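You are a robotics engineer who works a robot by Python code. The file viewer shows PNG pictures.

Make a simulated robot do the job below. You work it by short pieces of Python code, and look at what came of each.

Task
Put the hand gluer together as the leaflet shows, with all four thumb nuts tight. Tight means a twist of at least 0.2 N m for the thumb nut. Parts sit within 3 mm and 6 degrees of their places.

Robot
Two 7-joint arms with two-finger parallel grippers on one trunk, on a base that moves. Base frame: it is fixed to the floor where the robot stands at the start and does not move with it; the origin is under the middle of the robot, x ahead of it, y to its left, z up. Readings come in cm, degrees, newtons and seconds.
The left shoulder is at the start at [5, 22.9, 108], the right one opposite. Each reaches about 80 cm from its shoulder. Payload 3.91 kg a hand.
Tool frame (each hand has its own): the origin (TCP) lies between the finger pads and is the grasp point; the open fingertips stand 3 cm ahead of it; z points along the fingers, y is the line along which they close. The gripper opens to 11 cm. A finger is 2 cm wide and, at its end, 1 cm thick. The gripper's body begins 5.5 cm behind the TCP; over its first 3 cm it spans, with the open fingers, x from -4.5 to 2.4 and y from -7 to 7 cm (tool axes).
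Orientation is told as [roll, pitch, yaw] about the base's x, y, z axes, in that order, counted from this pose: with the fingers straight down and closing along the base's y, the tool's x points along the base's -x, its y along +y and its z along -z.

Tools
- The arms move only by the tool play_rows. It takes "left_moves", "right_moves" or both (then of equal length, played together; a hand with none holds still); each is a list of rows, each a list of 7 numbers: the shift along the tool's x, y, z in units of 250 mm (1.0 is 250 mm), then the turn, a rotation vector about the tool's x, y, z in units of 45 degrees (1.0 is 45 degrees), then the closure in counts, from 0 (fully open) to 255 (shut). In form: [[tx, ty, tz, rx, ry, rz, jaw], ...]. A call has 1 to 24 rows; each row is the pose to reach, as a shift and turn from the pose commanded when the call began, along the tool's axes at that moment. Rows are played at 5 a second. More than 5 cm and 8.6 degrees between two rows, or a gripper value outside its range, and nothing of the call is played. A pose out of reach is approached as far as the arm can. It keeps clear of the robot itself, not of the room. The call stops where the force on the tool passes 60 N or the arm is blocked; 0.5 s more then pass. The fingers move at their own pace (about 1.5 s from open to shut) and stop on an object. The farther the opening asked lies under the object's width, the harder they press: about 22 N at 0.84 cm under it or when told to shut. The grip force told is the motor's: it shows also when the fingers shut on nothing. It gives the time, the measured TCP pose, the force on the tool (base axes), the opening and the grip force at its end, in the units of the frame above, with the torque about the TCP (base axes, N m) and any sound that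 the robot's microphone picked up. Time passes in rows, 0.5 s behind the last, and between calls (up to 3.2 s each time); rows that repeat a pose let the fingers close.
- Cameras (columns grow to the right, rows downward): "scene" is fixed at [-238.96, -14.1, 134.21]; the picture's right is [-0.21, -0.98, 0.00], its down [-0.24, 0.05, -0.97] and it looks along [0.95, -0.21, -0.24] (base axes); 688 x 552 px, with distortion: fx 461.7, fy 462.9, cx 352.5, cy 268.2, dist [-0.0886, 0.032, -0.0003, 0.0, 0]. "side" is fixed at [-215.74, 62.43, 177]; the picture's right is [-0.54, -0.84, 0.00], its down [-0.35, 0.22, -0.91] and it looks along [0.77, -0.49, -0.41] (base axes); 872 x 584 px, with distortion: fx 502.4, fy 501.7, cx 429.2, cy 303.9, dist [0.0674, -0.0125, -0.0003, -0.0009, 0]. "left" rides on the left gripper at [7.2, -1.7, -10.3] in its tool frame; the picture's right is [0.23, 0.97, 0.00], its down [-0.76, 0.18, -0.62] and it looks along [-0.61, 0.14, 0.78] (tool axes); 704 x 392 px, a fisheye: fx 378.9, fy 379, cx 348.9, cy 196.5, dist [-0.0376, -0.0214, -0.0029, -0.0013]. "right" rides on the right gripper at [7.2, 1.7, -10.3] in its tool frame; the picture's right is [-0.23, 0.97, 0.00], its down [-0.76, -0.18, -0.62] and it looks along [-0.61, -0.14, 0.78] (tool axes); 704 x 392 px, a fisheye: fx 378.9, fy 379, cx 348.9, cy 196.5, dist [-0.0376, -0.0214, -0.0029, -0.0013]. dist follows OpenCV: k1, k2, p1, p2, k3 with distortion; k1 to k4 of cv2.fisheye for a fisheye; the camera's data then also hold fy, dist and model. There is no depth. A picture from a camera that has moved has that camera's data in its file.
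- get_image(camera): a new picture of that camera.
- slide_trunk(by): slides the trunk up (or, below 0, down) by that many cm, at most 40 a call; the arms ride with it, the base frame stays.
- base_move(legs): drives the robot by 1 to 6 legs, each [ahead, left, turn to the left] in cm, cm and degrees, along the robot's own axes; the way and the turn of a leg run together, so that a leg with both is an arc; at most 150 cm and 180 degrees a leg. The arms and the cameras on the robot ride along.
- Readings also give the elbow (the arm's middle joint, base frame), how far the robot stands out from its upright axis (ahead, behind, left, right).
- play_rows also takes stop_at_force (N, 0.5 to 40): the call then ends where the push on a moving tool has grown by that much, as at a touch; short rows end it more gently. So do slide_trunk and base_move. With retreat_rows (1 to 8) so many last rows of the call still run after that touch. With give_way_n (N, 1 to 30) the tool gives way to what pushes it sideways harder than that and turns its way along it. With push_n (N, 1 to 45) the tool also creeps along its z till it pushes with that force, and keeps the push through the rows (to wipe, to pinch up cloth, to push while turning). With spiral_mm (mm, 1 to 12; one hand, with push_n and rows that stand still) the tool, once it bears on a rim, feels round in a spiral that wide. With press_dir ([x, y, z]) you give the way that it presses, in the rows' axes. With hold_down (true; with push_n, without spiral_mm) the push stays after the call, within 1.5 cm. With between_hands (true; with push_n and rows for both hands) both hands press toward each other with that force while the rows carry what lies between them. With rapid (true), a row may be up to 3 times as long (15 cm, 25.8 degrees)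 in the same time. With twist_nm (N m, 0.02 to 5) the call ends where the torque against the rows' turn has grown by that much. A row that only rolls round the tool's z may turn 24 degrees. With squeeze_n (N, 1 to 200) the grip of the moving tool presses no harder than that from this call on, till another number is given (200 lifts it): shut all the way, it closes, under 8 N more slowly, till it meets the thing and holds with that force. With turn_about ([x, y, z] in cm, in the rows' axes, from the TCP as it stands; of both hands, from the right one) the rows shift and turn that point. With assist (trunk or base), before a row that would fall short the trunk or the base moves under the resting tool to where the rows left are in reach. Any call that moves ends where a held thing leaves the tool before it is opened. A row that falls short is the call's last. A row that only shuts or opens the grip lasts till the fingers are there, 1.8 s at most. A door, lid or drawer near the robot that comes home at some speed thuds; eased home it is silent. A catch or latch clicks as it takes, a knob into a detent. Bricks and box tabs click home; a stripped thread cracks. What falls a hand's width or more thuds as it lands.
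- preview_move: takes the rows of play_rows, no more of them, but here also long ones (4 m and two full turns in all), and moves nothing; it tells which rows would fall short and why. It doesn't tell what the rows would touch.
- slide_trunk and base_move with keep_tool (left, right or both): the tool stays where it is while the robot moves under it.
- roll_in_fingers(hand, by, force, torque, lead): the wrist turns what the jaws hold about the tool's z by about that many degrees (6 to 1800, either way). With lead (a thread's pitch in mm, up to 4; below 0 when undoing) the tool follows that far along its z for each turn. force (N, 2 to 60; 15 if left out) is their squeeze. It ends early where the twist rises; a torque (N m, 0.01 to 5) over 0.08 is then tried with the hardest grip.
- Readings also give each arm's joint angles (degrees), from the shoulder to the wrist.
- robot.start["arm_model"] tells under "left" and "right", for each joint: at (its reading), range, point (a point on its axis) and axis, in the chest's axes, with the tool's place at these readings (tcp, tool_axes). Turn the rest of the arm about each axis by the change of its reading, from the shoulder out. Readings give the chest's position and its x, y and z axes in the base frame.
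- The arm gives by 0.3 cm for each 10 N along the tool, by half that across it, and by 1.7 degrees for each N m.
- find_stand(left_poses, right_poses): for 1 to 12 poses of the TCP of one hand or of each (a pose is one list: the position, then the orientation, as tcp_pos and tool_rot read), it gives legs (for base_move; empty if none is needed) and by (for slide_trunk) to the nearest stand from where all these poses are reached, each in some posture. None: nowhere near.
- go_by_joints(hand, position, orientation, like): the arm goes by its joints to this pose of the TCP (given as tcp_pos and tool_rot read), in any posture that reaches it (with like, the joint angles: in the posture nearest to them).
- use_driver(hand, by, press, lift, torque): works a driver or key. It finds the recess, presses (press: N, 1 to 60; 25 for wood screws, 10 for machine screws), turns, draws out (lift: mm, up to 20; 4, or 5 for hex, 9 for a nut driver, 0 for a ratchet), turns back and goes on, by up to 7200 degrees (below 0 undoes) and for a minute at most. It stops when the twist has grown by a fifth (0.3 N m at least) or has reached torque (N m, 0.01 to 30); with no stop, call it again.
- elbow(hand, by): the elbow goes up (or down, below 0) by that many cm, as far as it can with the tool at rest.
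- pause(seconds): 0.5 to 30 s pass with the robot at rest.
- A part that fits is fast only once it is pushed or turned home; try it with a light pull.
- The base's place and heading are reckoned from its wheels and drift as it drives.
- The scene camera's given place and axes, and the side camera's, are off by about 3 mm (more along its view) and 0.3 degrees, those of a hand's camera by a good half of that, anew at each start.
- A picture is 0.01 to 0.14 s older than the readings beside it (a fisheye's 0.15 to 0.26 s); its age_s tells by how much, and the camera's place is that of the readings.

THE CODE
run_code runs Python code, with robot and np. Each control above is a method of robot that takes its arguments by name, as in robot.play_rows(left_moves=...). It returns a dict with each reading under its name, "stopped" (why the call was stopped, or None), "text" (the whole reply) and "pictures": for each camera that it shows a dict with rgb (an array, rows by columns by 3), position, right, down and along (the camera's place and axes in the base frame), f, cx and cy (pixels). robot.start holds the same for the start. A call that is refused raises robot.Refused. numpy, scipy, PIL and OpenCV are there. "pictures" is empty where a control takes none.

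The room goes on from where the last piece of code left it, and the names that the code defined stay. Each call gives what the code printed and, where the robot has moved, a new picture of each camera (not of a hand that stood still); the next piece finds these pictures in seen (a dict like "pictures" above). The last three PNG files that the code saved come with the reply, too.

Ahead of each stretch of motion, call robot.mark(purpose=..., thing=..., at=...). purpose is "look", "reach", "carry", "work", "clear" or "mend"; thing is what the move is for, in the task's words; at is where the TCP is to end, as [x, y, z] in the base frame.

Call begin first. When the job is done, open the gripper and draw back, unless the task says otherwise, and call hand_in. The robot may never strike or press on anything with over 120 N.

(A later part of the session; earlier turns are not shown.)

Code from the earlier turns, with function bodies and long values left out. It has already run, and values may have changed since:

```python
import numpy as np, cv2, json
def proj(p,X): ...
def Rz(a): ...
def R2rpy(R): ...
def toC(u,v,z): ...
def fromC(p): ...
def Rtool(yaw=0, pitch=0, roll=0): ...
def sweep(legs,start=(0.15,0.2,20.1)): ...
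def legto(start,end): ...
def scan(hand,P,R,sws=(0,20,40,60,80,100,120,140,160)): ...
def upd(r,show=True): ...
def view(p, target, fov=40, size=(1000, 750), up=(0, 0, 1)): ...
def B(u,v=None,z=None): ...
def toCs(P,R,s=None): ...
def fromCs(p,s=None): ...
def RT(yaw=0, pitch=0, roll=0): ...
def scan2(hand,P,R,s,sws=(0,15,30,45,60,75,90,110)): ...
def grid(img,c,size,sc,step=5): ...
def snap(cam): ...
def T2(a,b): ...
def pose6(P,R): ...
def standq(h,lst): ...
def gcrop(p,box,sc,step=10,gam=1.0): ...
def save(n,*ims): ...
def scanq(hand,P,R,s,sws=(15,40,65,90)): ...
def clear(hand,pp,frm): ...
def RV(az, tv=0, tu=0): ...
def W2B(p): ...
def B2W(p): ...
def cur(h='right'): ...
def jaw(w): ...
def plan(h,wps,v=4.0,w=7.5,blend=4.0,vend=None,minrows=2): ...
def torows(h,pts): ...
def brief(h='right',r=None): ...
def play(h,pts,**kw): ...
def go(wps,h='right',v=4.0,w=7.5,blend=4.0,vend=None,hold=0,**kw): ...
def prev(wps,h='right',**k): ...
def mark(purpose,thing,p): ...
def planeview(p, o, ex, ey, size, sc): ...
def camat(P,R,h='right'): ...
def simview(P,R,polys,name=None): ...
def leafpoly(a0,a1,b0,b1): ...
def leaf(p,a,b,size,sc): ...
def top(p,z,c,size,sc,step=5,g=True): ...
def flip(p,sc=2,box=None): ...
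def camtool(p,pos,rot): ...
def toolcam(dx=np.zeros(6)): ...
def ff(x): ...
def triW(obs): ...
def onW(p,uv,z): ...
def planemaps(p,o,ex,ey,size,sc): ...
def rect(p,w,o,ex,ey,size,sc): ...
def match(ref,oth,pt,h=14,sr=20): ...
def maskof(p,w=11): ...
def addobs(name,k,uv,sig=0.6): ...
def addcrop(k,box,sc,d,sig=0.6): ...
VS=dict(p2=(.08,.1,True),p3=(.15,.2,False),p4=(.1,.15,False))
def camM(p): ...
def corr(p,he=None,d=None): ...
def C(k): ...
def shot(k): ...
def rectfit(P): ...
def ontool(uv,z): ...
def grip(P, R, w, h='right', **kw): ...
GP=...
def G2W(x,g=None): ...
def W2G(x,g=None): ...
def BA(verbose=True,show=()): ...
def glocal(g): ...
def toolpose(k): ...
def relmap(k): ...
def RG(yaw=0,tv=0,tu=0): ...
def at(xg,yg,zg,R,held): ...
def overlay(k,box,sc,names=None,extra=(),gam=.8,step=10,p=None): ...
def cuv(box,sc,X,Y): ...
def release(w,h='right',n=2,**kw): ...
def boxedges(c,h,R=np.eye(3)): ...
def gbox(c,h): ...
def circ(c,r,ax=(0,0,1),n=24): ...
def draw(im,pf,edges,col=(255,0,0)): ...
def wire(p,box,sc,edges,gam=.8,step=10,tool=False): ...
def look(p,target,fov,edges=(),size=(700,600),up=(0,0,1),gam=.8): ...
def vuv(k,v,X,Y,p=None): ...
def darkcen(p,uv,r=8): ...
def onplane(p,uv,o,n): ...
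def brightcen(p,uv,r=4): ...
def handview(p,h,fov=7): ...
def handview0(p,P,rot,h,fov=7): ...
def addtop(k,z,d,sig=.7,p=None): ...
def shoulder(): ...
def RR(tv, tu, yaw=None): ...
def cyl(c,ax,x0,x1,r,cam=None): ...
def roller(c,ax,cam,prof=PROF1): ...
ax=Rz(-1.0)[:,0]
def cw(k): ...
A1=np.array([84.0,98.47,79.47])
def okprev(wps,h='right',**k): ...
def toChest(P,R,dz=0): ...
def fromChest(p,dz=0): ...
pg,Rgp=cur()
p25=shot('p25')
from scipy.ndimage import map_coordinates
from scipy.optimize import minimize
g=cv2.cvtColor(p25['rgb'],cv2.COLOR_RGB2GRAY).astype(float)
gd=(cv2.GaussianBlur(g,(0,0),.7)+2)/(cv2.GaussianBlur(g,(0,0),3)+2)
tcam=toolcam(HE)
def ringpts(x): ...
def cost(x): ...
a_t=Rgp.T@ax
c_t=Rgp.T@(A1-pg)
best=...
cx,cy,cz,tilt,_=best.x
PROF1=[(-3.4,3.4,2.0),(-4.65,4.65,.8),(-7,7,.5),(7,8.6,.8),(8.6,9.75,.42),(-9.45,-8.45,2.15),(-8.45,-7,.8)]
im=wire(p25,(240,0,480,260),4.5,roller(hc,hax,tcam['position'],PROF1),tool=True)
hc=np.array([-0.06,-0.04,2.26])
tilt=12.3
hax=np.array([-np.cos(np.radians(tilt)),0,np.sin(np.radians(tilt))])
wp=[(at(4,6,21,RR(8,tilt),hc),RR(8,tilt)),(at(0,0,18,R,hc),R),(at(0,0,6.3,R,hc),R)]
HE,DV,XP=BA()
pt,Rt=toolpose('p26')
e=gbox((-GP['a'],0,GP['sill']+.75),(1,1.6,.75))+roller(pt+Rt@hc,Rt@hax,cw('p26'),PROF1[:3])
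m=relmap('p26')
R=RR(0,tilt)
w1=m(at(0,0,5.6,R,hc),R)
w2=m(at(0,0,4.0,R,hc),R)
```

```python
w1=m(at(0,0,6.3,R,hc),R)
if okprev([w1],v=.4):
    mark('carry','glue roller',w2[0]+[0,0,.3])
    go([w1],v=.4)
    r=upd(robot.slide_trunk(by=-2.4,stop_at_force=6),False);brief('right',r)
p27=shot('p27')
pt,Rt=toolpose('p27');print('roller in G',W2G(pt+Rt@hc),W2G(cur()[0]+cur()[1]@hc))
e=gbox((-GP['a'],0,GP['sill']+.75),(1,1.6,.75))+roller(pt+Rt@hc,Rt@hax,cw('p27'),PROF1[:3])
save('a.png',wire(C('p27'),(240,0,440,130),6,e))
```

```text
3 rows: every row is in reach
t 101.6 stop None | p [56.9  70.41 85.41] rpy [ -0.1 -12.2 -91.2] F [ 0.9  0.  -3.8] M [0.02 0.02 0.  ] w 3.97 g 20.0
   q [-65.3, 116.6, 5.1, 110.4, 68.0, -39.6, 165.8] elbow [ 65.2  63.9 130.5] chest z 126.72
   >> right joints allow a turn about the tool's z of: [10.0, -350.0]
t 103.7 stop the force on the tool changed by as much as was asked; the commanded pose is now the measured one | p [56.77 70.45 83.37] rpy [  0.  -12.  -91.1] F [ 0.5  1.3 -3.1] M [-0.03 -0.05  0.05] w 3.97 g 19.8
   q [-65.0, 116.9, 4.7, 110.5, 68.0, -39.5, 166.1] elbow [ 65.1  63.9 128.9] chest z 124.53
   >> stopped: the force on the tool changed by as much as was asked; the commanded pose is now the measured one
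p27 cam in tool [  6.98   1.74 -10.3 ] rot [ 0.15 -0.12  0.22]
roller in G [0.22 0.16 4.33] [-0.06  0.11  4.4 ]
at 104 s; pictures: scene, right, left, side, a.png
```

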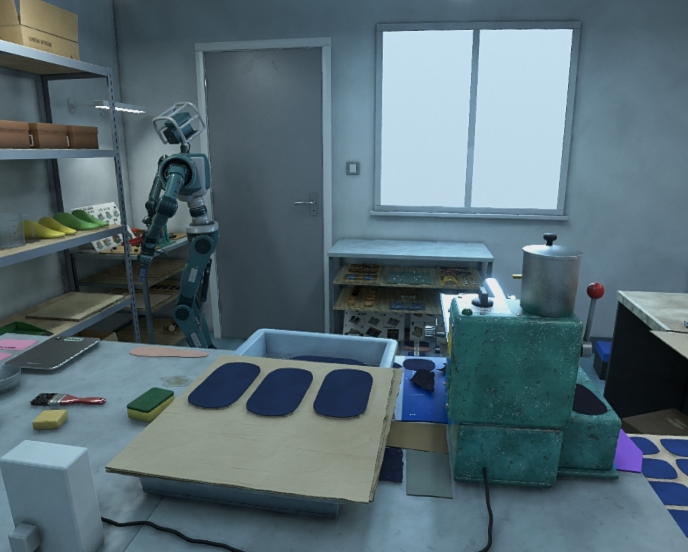

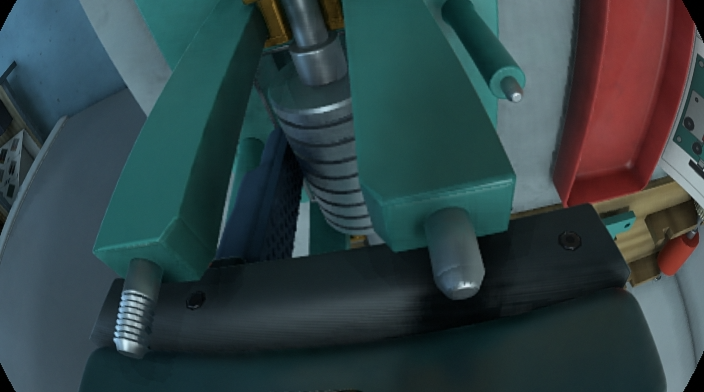

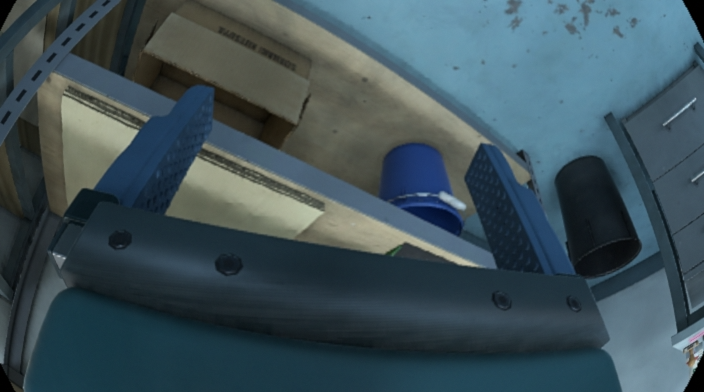

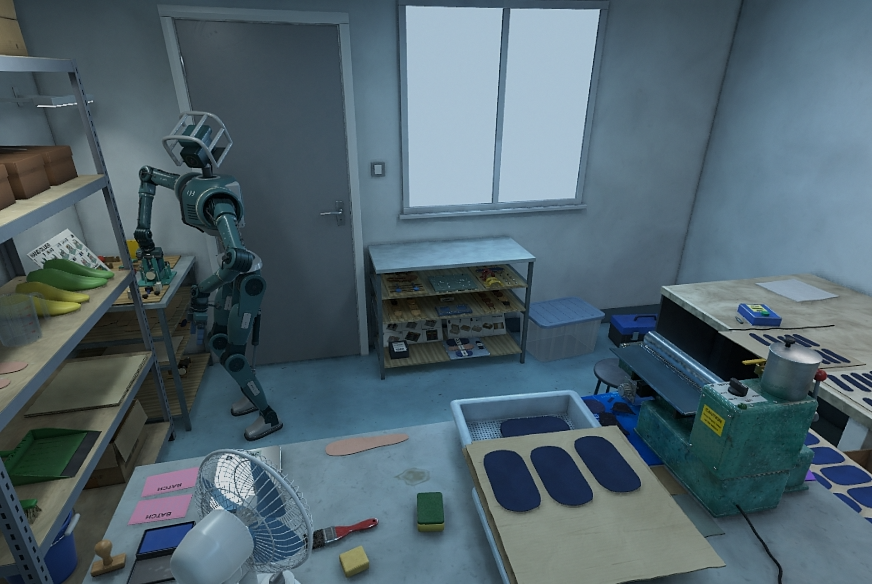

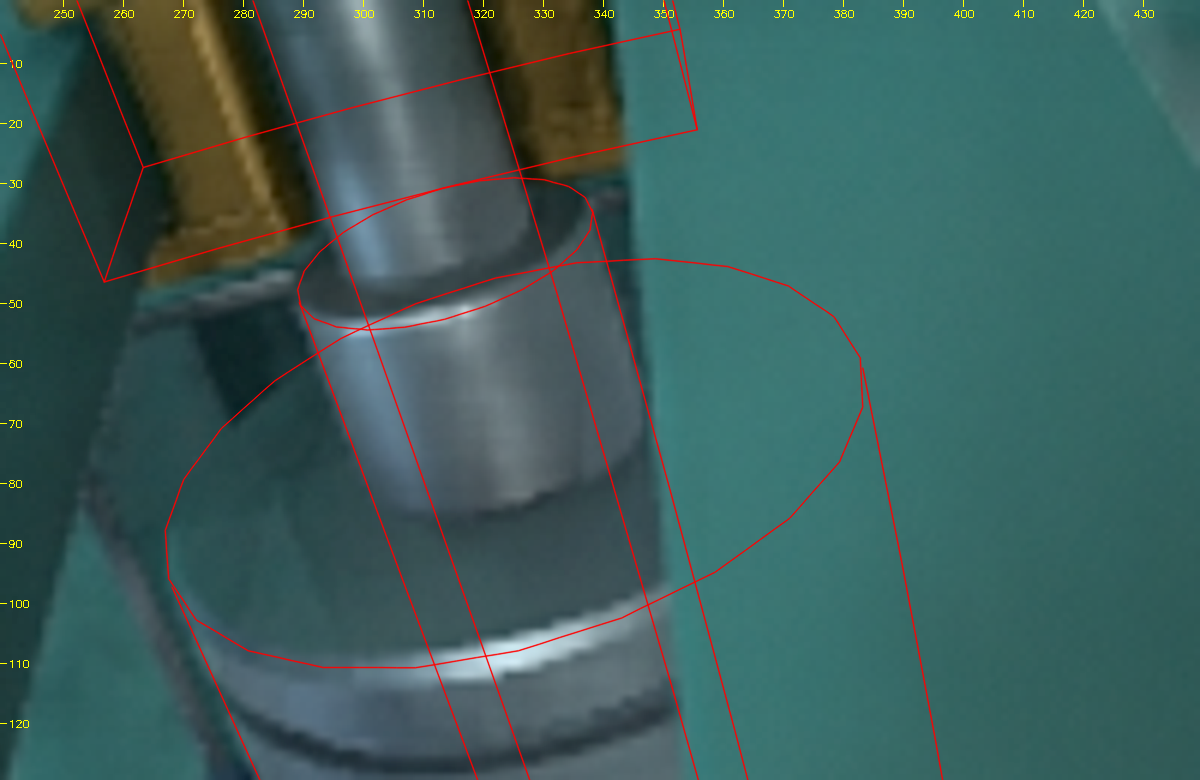

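```python
mark('clear','glue roller',cur()[0]+[0,0,12]);release(4.8,n=2)
p28=shot('p28')
GP['sH']=5.7
_gl1=glocal
def glocal(g):
    d=_gl1(g)
    for S_,sx in(('L',-1),('R',1)):
        for F,sy in(('F',-1),('B',1)): d['c'+S_+F]=(sx*g['sx'],sy*g['sy'],g['sH'])
    return d
addcrop('p26',(100,0),3,dict(cLB=(1174,176)),1);addcrop('p19',(150,0),3.6,dict(cLB=(1163,203)),.8);addcrop('p12',(280,0),5,dict(cLB=(1026,619)),.7);addcrop('p13',(380,0),5,dict(cLB=(599,676)),.7)
addcrop('p10',(10,0),4.5,dict(cRB=(957,1150),cRF=(503,296),cLF=(982,87)),.8);addcrop('p9',(105,0),6,dict(cRB=(907,1010),cRF=(566,137)),.7)
addcrop('p5',(215,0),6,dict(cRF=(326,386),cLF=(750,285),cLB=(933,1048),cRB=(573,1107)),.7)
HE,DV,XP=BA(verbose=False);print({k:round(v,2) for k,v in GP.items()})
save('a.png',look(C('p17'),(89.2,81,77.5),32,size=(800,800),up=(0,1,0),gam=.7)[0],look(C('p21'),(89.2,81,77.5),22,size=(800,800),gam=.6)[0])
save('b.png',look(C('p25'),(89.2,81,77.5),18,size=(800,800),gam=.6)[0],look(C('p14'),(89.2,81,77.5),16,size=(800,800),gam=.6)[0])
```

```text
t 104.5 stop None | p [56.74 70.46 83.4 ] rpy [  0.  -12.  -91.1] F [-0.7  0.3 -0.3] M [0.01 0.04 0.02] w 4.84 g 0.1
   q [-64.9, 116.8, 4.7, 110.5, 68.1, -39.5, 166.0] elbow [ 65.1  63.9 128.9] chest z 124.53
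   >> right_mean force: [-0.22, -0.04, 0.17]
   >> right joints allow a turn about the tool's z of: [10.0, -350.0]
p28 cam in tool [  6.96   1.73 -10.3 ] rot [ 0.13 -0.04  0.21]
{'u': 57.35, 'v': 70.29, 'z': 76.78, 'yaw': -1.23, 'a': 5.8, 't': 0.58, 'yi': 1.52, 'yo': 3.16, 'H': 12.51, 'sill': 2.87, 'hF': 14.03, 'hB': 13.45, 'sx': 2.69, 'sy': 5.8, 'sL': 6.55, 'sR': 7.03, 'rx': -8.82, 'ry': 3.11, 'rh': 6.45, 'px0': -10.77, 'px1': 8.07, 'py': 7.71, 'cx0': -9.61, 'cx1': 6.99, 'cy': 6.59, 'ch': 0.33, 'ys': 1.29, 'sH': 5.78}
at 105 s; pictures: scene, right, side, a.png, b.png
```

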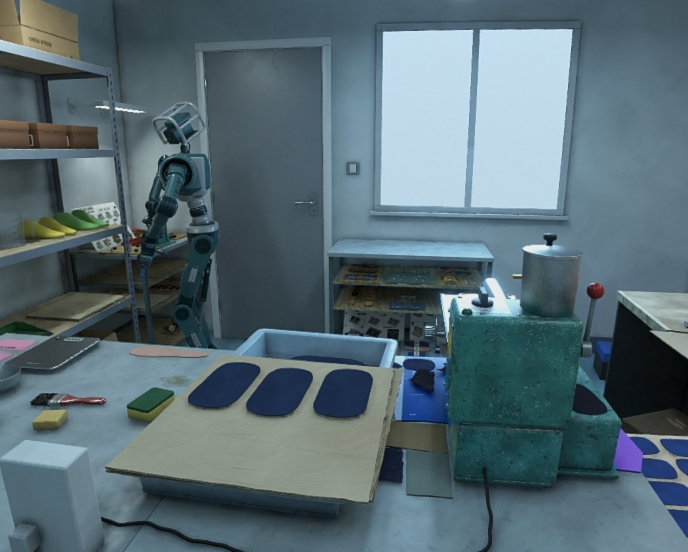

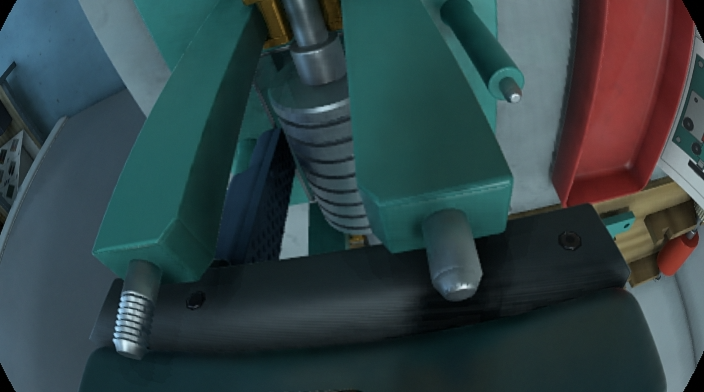

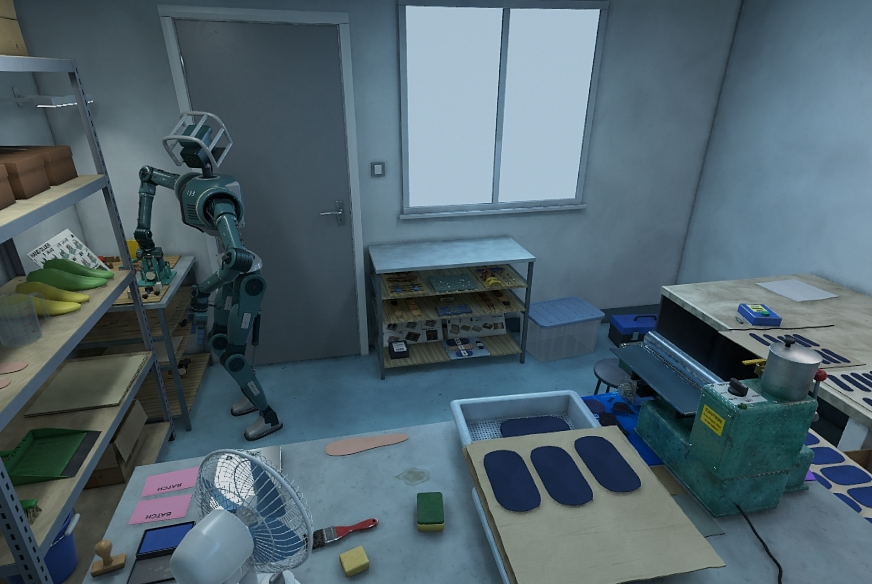

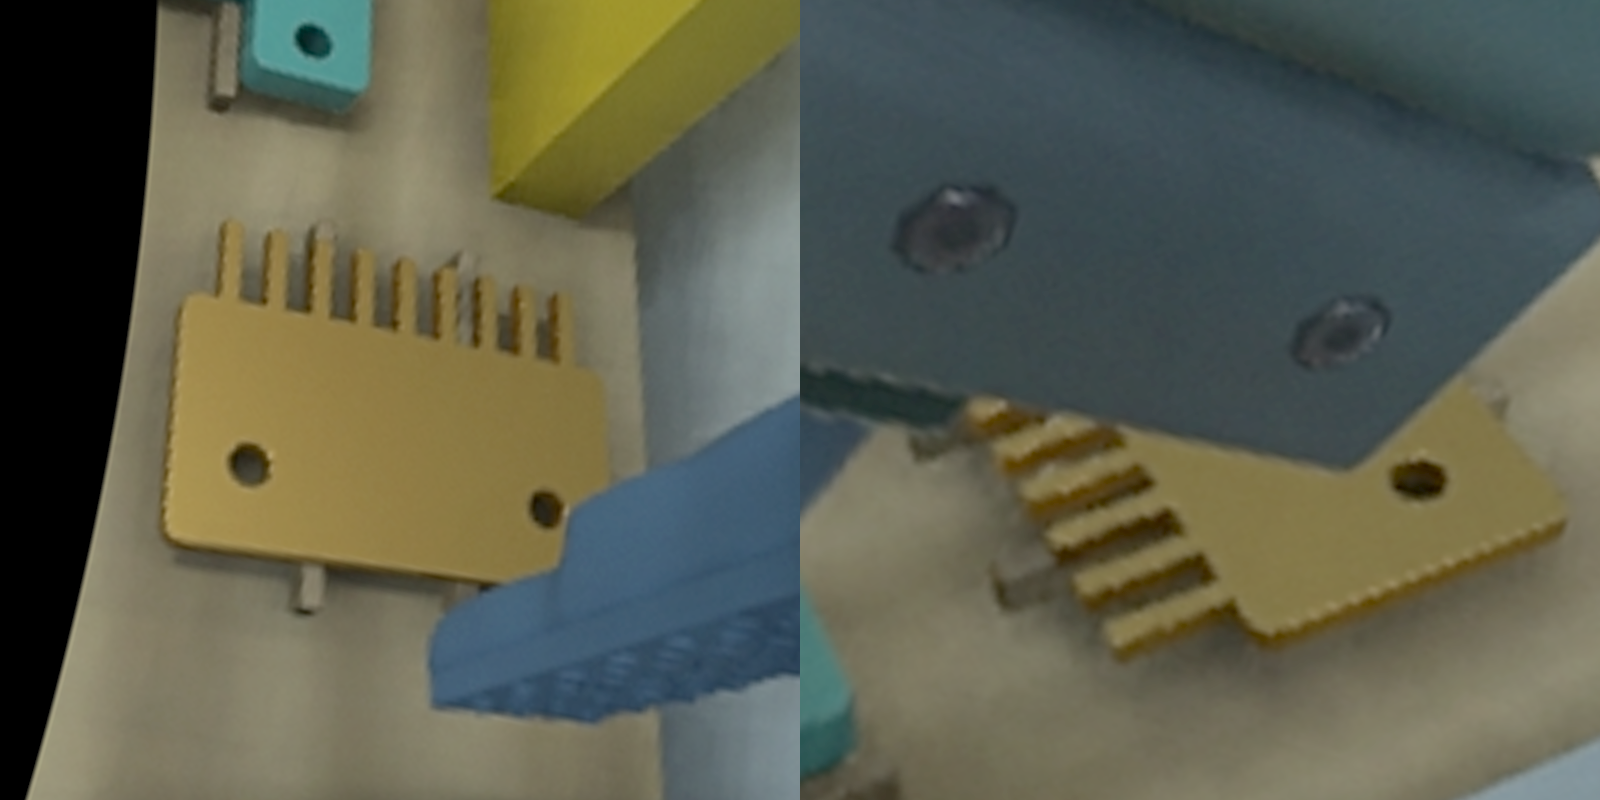

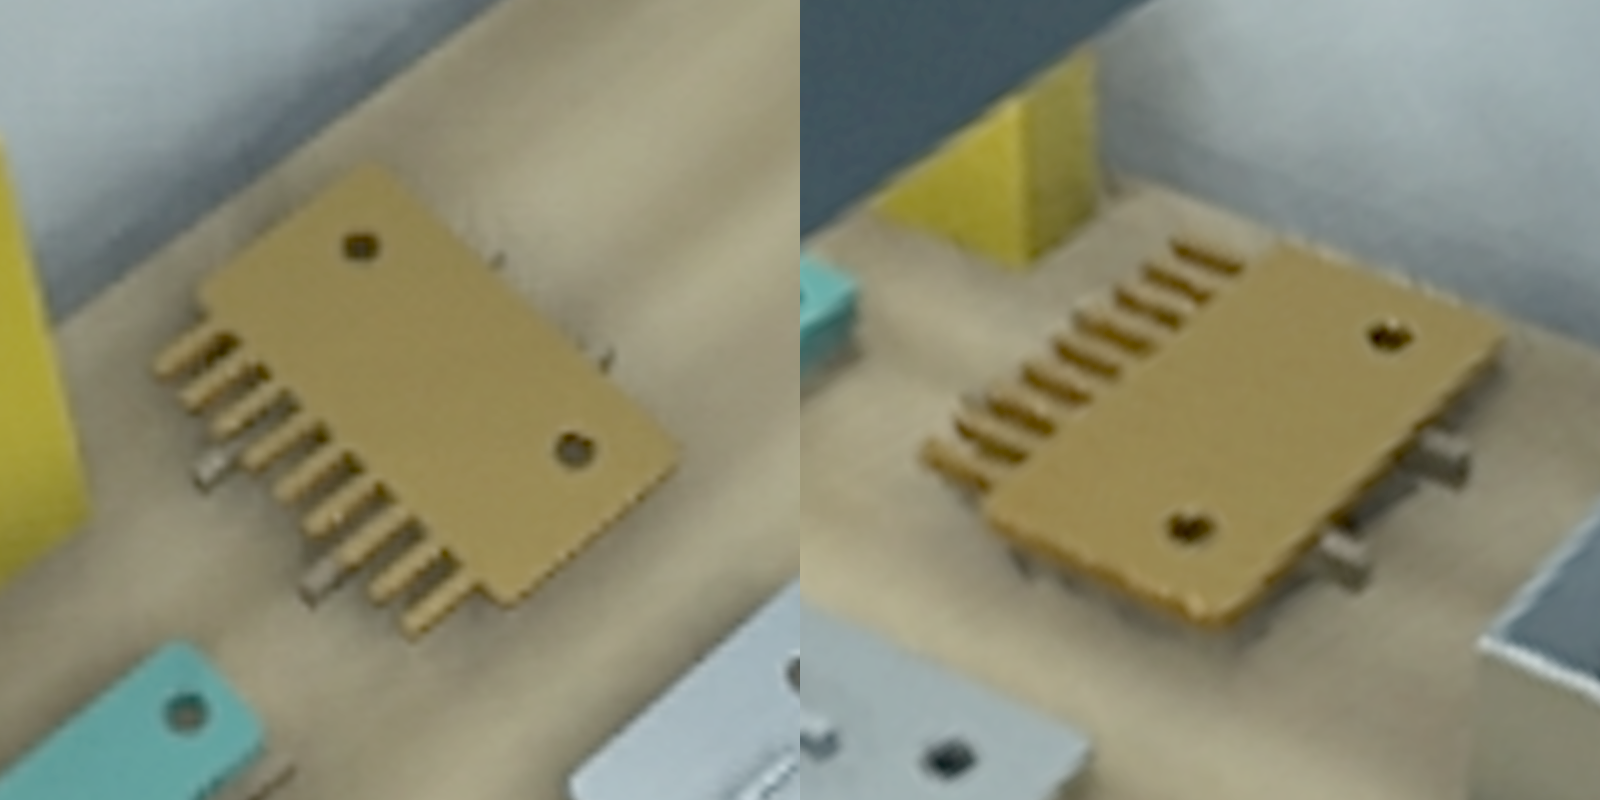

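```python
save('a.png',top(C('p17'),77.6,(90,81.5),(12,11),80,1),top(C('p25'),77.6,(90,81.5),(12,11),80,1))
save('b.png',top(C('p14'),77.6,(78.3,81),(12,11),80,1),top(C('p21'),77.6,(78.3,81),(12,11),80,1))
```

```text
at 105 s; pictures: a.png, b.png
```

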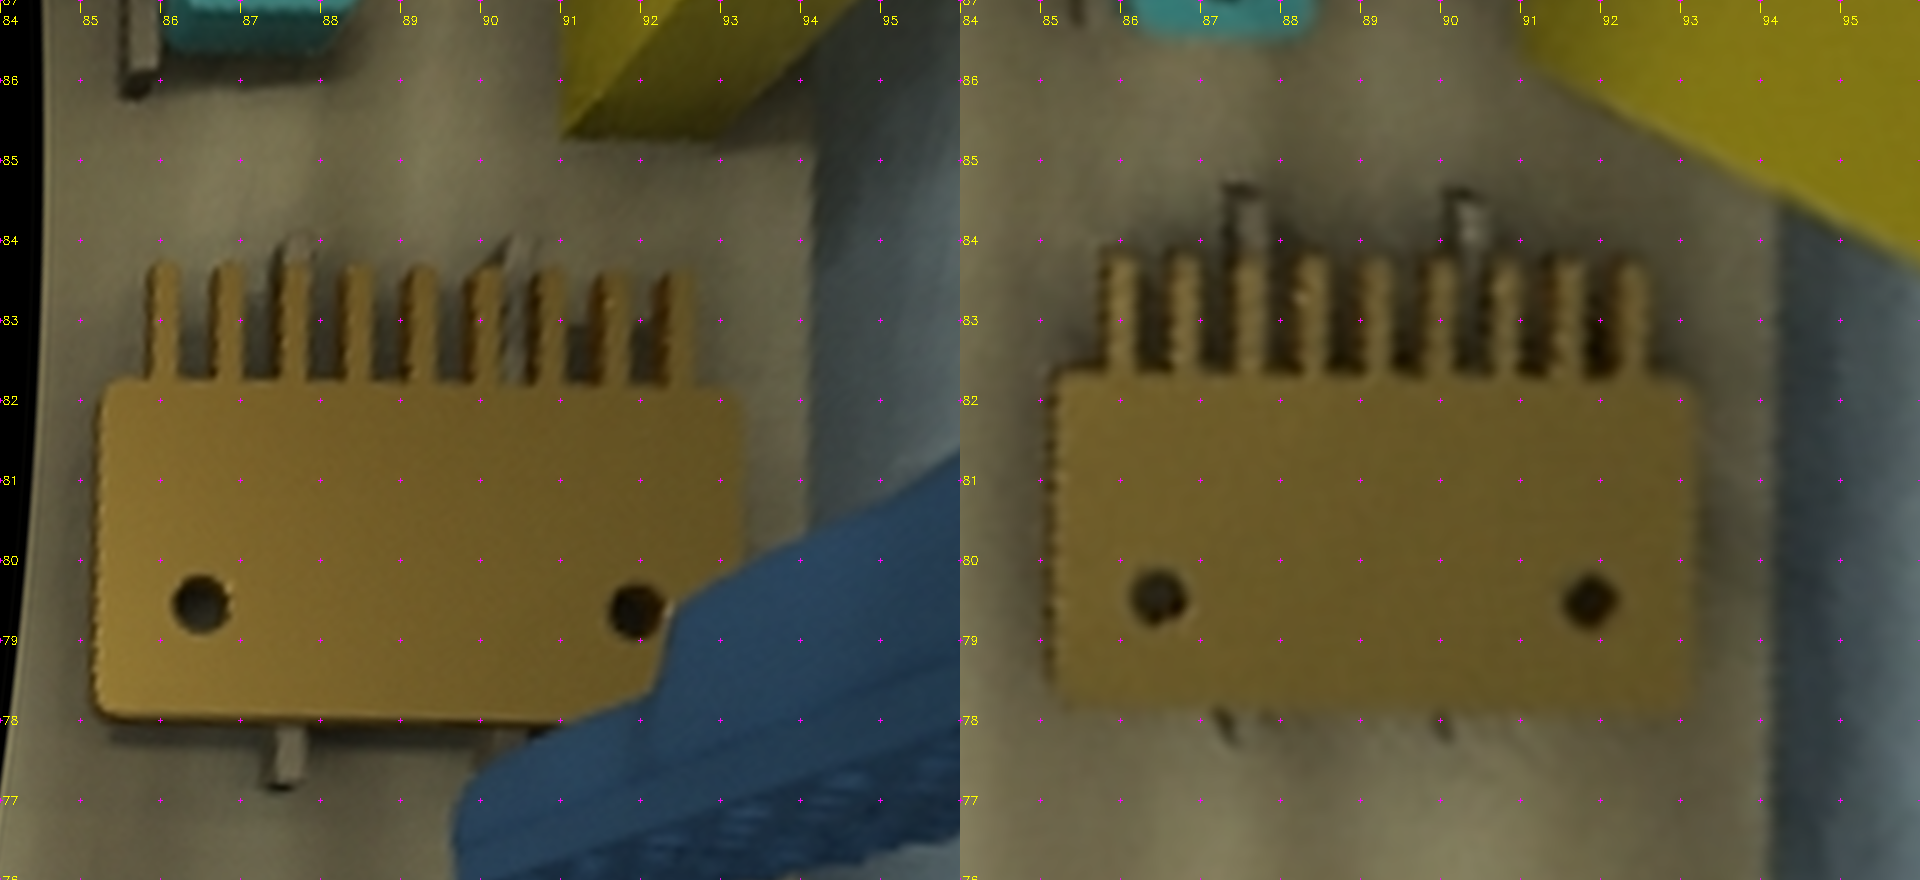

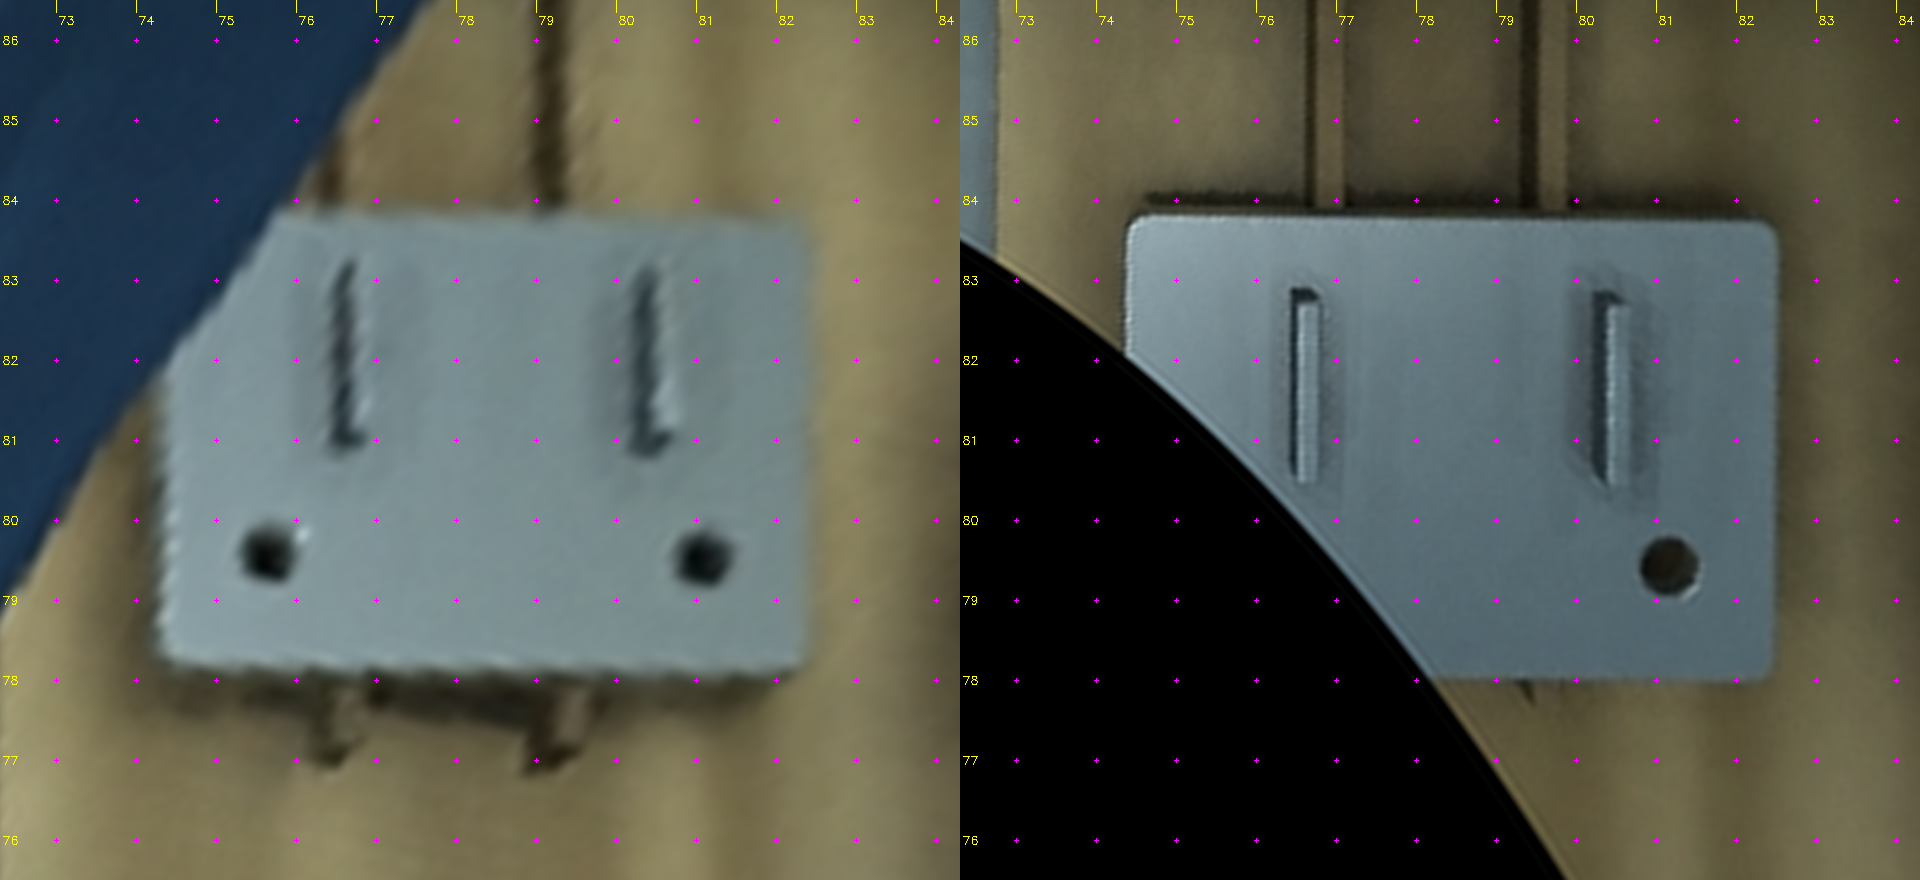

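```python
p,R=cur();Rt_=RG(0,13);tip=np.array([78.36,80.25,77.03]);GF=tip-3*Rt_[:,2]
wp=[(p+[0,0,12.5],R),((69,75,96),RG(-40,6,4),jaw(7.5)),(GF+[0,0,8],Rt_,jaw(9.0)),(GF+[0,0,1.6],None)]
if okprev(wp+[(GF,None)],blend=2.5):
    mark('reach','feed table',GF)
    go(wp,blend=2.5,vend=2,hold=1)
    p29=shot('p29')
    save('a.png',top(p29,77.6,(78.3,81),(14,11),80,1))
    okprev([(GF-[0,0,.3],Rt_)],v=.3)
```

```text
20 rows: every row is in reach
t 109.1 stop None | p [78.56 79.44 81.56] rpy [ -0.4 -12.7  -1.2] F [0.5 0.4 0.1] M [0.02 0.02 0.01] w 8.98 g 0.1
   q [10.5, 84.9, -58.8, 62.7, 115.2, -33.0, -13.0] elbow [ 72.1  54.2 120.7] chest z 124.8
   >> right joints allow a turn about the tool's z of: [180.0, -160.0]
p29 cam in tool [  7.19   1.66 -10.39] rot [ 0.07  0.15 -0.04]
9 rows: every row is in reach
at 109 s; pictures: scene, right, side, a.png
```

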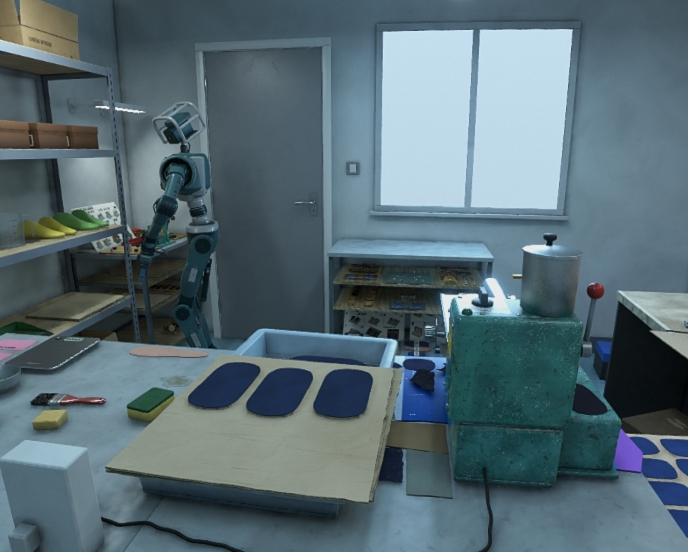

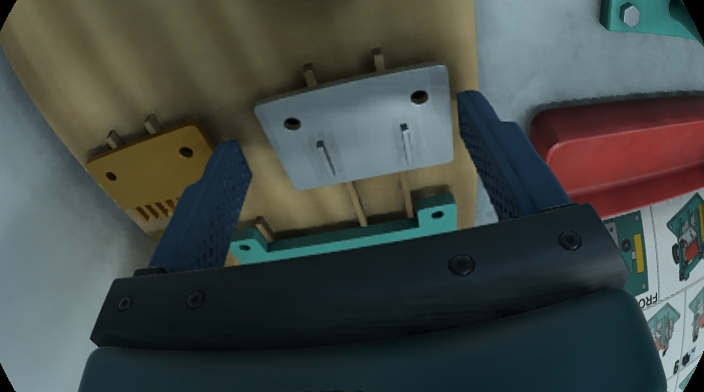

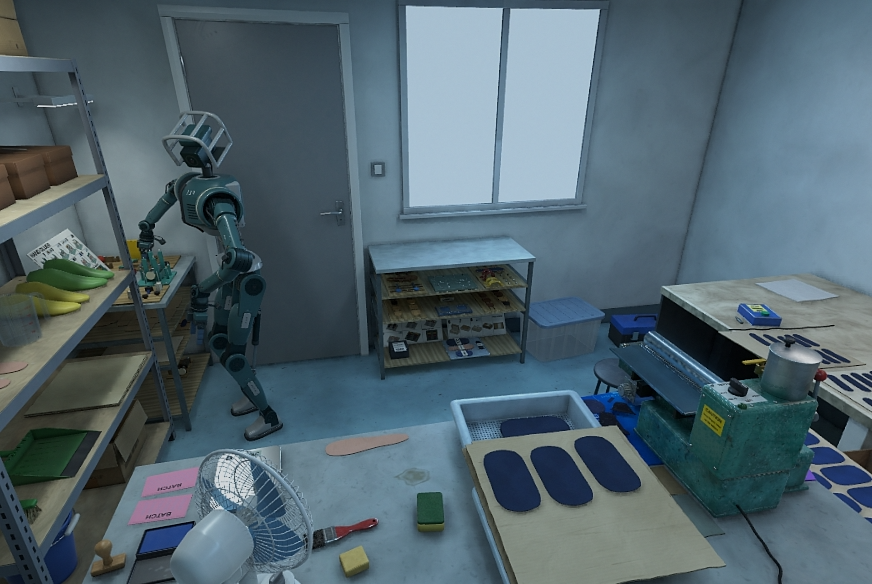

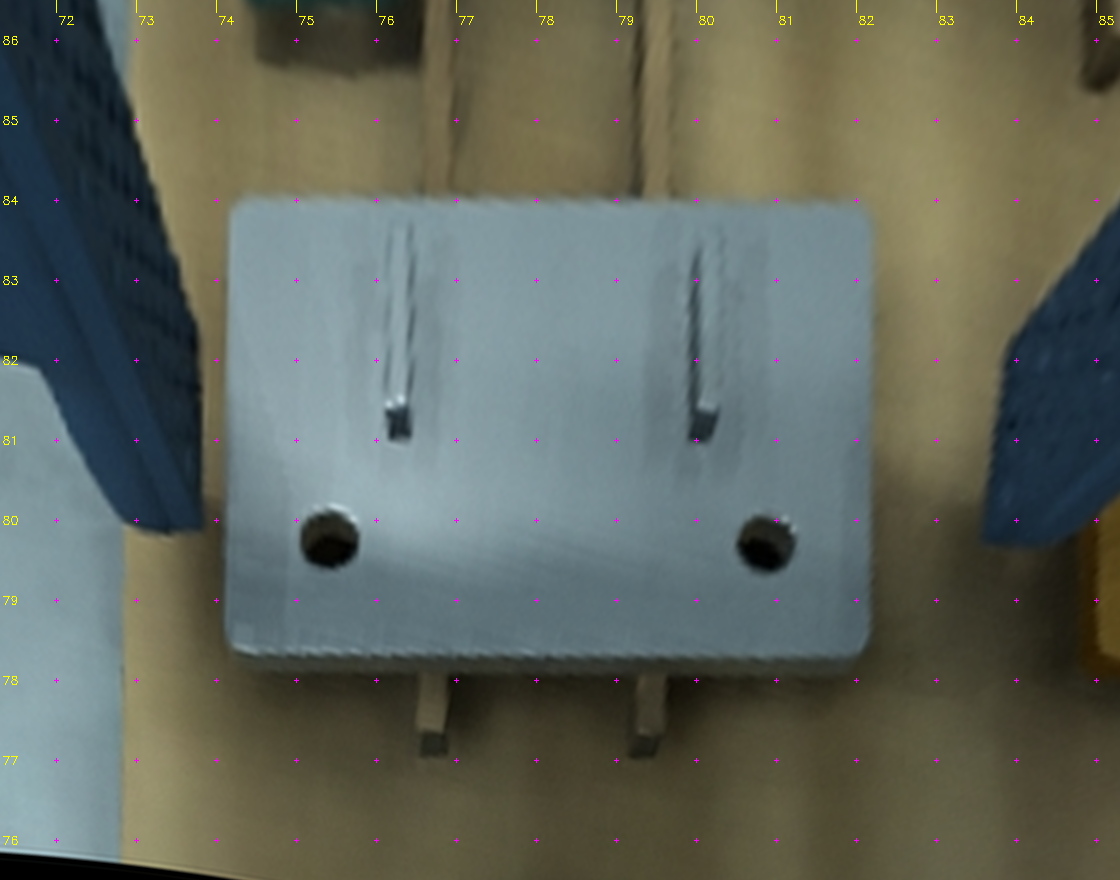

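```python
import inspect
print(cur())
```

```text
(array([78.56, 79.44, 81.56]), array([[-0.02, -1.  ,  0.01],
       [-0.98,  0.02,  0.22],
       [-0.22, -0.01, -0.98]]))
at 109 s; pictures: none, as the robot has not moved
```

```python
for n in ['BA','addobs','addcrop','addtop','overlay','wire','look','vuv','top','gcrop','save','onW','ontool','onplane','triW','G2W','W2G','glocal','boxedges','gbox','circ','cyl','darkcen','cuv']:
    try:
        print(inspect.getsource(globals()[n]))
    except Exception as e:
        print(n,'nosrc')
print(GP)
p=shot('p30')
save('a',p['rgb'])
```

```text
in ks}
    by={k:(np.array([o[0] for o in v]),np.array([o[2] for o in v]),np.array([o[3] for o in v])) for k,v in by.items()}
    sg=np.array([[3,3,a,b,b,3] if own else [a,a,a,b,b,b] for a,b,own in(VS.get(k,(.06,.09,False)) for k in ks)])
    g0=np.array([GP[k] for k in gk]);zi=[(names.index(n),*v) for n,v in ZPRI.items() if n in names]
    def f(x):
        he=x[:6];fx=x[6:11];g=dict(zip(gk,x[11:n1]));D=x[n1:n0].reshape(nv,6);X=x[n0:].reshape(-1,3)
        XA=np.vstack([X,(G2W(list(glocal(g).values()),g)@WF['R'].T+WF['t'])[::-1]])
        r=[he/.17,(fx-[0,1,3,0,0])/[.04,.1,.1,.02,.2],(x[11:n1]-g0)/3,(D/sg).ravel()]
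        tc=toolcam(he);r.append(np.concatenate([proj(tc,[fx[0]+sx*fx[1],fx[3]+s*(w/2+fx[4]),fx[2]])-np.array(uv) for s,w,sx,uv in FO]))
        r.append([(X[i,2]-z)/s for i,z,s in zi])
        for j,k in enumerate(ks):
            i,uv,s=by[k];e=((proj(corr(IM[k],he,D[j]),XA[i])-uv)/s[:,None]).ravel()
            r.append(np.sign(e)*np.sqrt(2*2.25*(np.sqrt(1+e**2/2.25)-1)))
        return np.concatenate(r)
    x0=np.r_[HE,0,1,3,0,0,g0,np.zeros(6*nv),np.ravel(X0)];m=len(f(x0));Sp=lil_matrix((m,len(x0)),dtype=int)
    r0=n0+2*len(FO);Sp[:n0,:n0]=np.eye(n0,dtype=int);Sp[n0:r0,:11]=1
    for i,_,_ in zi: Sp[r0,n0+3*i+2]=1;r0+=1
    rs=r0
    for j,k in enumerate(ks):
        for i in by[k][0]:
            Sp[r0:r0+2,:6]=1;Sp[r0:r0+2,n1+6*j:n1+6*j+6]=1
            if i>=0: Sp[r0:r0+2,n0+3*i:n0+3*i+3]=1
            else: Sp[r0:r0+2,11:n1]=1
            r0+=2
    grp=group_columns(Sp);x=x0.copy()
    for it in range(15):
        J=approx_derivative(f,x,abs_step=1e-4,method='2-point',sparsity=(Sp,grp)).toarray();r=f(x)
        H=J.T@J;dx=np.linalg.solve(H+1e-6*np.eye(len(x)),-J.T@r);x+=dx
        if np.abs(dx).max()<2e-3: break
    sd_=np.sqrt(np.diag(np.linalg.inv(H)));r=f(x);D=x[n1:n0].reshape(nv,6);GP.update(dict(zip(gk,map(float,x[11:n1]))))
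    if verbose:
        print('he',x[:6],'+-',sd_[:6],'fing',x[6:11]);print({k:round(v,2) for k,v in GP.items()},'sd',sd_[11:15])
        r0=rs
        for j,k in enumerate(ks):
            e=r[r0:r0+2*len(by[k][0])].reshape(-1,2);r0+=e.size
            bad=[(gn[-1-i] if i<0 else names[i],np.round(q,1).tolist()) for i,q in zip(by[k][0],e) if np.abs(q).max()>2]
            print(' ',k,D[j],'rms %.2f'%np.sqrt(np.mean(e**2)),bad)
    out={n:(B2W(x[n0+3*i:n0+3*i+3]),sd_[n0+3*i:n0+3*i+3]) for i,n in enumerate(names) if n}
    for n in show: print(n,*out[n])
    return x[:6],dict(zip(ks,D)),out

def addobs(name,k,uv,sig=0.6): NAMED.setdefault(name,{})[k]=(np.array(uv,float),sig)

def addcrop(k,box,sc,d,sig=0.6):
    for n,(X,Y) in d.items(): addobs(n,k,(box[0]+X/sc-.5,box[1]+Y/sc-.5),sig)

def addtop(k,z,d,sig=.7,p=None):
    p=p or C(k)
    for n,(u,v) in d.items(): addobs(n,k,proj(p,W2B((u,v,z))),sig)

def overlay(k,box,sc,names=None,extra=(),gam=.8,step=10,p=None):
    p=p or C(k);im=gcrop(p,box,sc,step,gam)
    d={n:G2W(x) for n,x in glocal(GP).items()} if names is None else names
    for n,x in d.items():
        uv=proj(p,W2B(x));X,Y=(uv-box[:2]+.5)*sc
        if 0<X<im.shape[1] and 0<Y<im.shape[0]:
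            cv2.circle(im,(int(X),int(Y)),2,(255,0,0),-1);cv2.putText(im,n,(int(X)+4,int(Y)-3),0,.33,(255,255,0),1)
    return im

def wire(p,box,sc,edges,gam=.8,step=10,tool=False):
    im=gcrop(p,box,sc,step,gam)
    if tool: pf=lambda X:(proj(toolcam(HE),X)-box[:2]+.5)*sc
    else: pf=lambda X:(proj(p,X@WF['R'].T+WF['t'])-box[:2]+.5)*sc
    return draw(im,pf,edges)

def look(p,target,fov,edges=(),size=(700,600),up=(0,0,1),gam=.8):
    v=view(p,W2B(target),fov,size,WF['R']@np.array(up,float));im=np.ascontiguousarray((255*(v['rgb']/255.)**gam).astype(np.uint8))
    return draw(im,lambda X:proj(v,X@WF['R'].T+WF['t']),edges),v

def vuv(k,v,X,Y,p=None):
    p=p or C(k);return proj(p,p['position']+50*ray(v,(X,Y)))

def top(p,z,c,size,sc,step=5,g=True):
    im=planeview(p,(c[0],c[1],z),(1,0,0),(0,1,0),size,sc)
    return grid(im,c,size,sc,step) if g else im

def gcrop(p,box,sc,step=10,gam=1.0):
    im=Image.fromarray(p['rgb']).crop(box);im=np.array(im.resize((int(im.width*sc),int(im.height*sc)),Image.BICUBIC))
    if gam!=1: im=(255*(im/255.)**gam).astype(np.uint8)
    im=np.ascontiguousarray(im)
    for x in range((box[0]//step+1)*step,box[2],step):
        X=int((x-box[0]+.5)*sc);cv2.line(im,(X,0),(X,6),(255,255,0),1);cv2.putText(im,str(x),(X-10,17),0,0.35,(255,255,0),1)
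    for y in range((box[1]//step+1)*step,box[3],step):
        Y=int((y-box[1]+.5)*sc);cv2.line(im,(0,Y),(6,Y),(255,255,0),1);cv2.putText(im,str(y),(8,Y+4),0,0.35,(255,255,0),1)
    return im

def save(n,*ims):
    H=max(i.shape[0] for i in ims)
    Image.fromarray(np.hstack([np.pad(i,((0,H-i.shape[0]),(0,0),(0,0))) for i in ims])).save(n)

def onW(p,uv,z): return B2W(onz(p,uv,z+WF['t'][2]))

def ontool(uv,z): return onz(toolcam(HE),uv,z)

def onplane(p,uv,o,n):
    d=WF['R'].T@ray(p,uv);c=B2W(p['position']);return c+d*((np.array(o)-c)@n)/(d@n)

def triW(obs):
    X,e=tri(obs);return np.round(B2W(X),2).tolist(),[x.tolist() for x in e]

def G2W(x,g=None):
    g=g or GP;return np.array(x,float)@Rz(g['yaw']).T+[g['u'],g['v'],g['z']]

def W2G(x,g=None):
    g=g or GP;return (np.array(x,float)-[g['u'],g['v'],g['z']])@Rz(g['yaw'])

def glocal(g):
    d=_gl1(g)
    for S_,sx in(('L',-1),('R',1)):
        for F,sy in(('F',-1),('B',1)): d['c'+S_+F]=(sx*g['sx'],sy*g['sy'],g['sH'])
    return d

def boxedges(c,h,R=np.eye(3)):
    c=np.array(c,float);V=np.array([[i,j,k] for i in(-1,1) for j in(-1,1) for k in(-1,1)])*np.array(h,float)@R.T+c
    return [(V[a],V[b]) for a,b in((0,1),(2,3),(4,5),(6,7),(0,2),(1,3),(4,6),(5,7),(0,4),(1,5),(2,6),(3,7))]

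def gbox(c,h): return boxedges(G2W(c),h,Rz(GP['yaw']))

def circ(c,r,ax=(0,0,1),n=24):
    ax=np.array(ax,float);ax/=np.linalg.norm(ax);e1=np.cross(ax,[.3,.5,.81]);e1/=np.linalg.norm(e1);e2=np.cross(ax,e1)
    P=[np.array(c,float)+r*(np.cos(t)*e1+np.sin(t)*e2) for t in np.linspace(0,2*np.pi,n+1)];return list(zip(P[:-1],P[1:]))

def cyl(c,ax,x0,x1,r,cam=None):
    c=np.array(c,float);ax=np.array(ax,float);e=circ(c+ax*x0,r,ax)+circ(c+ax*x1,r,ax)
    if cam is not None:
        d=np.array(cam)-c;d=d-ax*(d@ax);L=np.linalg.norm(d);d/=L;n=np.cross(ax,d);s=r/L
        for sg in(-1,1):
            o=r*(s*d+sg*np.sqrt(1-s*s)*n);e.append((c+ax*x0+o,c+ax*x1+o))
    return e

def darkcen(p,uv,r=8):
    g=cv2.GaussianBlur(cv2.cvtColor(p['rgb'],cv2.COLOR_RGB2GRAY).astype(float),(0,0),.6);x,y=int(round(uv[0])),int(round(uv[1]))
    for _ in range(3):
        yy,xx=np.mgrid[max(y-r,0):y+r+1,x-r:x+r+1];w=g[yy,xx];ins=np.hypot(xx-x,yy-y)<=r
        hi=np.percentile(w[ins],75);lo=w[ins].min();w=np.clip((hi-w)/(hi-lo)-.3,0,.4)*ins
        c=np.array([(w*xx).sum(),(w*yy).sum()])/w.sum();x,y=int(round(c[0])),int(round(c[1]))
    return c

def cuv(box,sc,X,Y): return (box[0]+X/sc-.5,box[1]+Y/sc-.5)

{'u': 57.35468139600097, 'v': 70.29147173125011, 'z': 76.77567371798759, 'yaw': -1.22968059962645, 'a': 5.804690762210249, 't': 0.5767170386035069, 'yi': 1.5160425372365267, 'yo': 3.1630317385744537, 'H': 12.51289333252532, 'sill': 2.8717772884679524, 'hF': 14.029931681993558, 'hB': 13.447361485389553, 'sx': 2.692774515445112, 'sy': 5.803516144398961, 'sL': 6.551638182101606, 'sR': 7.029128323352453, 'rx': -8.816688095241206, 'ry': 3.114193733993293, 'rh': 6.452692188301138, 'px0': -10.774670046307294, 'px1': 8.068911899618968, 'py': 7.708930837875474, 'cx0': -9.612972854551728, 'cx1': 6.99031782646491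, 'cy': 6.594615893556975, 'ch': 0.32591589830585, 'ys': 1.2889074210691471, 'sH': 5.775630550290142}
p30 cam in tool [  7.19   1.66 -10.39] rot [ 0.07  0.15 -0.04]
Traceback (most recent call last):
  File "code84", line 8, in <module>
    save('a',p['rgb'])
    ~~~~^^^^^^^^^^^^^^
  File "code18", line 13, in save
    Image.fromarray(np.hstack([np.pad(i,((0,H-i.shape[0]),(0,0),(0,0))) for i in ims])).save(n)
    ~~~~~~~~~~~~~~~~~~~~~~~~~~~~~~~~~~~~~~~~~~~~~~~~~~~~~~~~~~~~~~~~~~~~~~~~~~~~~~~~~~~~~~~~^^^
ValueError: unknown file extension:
at 109 s; pictures: none, as the robot has not moved
```

```python
p=C('p30')
save('a.png',cv2.resize(p['rgb'],None,fx=2,fy=2,interpolation=cv2.INTER_CUBIC))
save('b.png',top(p,77.6,(82,82),(26,16),45,1))
s=snap('side');save('c.png',cv2.resize(s['rgb'],None,fx=1.5,fy=1.5,interpolation=cv2.INTER_CUBIC))
print(toolpose('p30'),toolpose('p29'))
```

```text
(array([78.54, 79.45, 81.49]), array([[-0.02, -1.  ,  0.01],
       [-0.98,  0.02,  0.22],
       [-0.22, -0.01, -0.98]])) (array([78.54, 79.45, 81.49]), array([[-0.02, -1.  ,  0.01],
       [-0.98,  0.02,  0.22],
       [-0.22, -0.01, -0.98]]))
at 109 s; pictures: a.png, b.png, c.png
```

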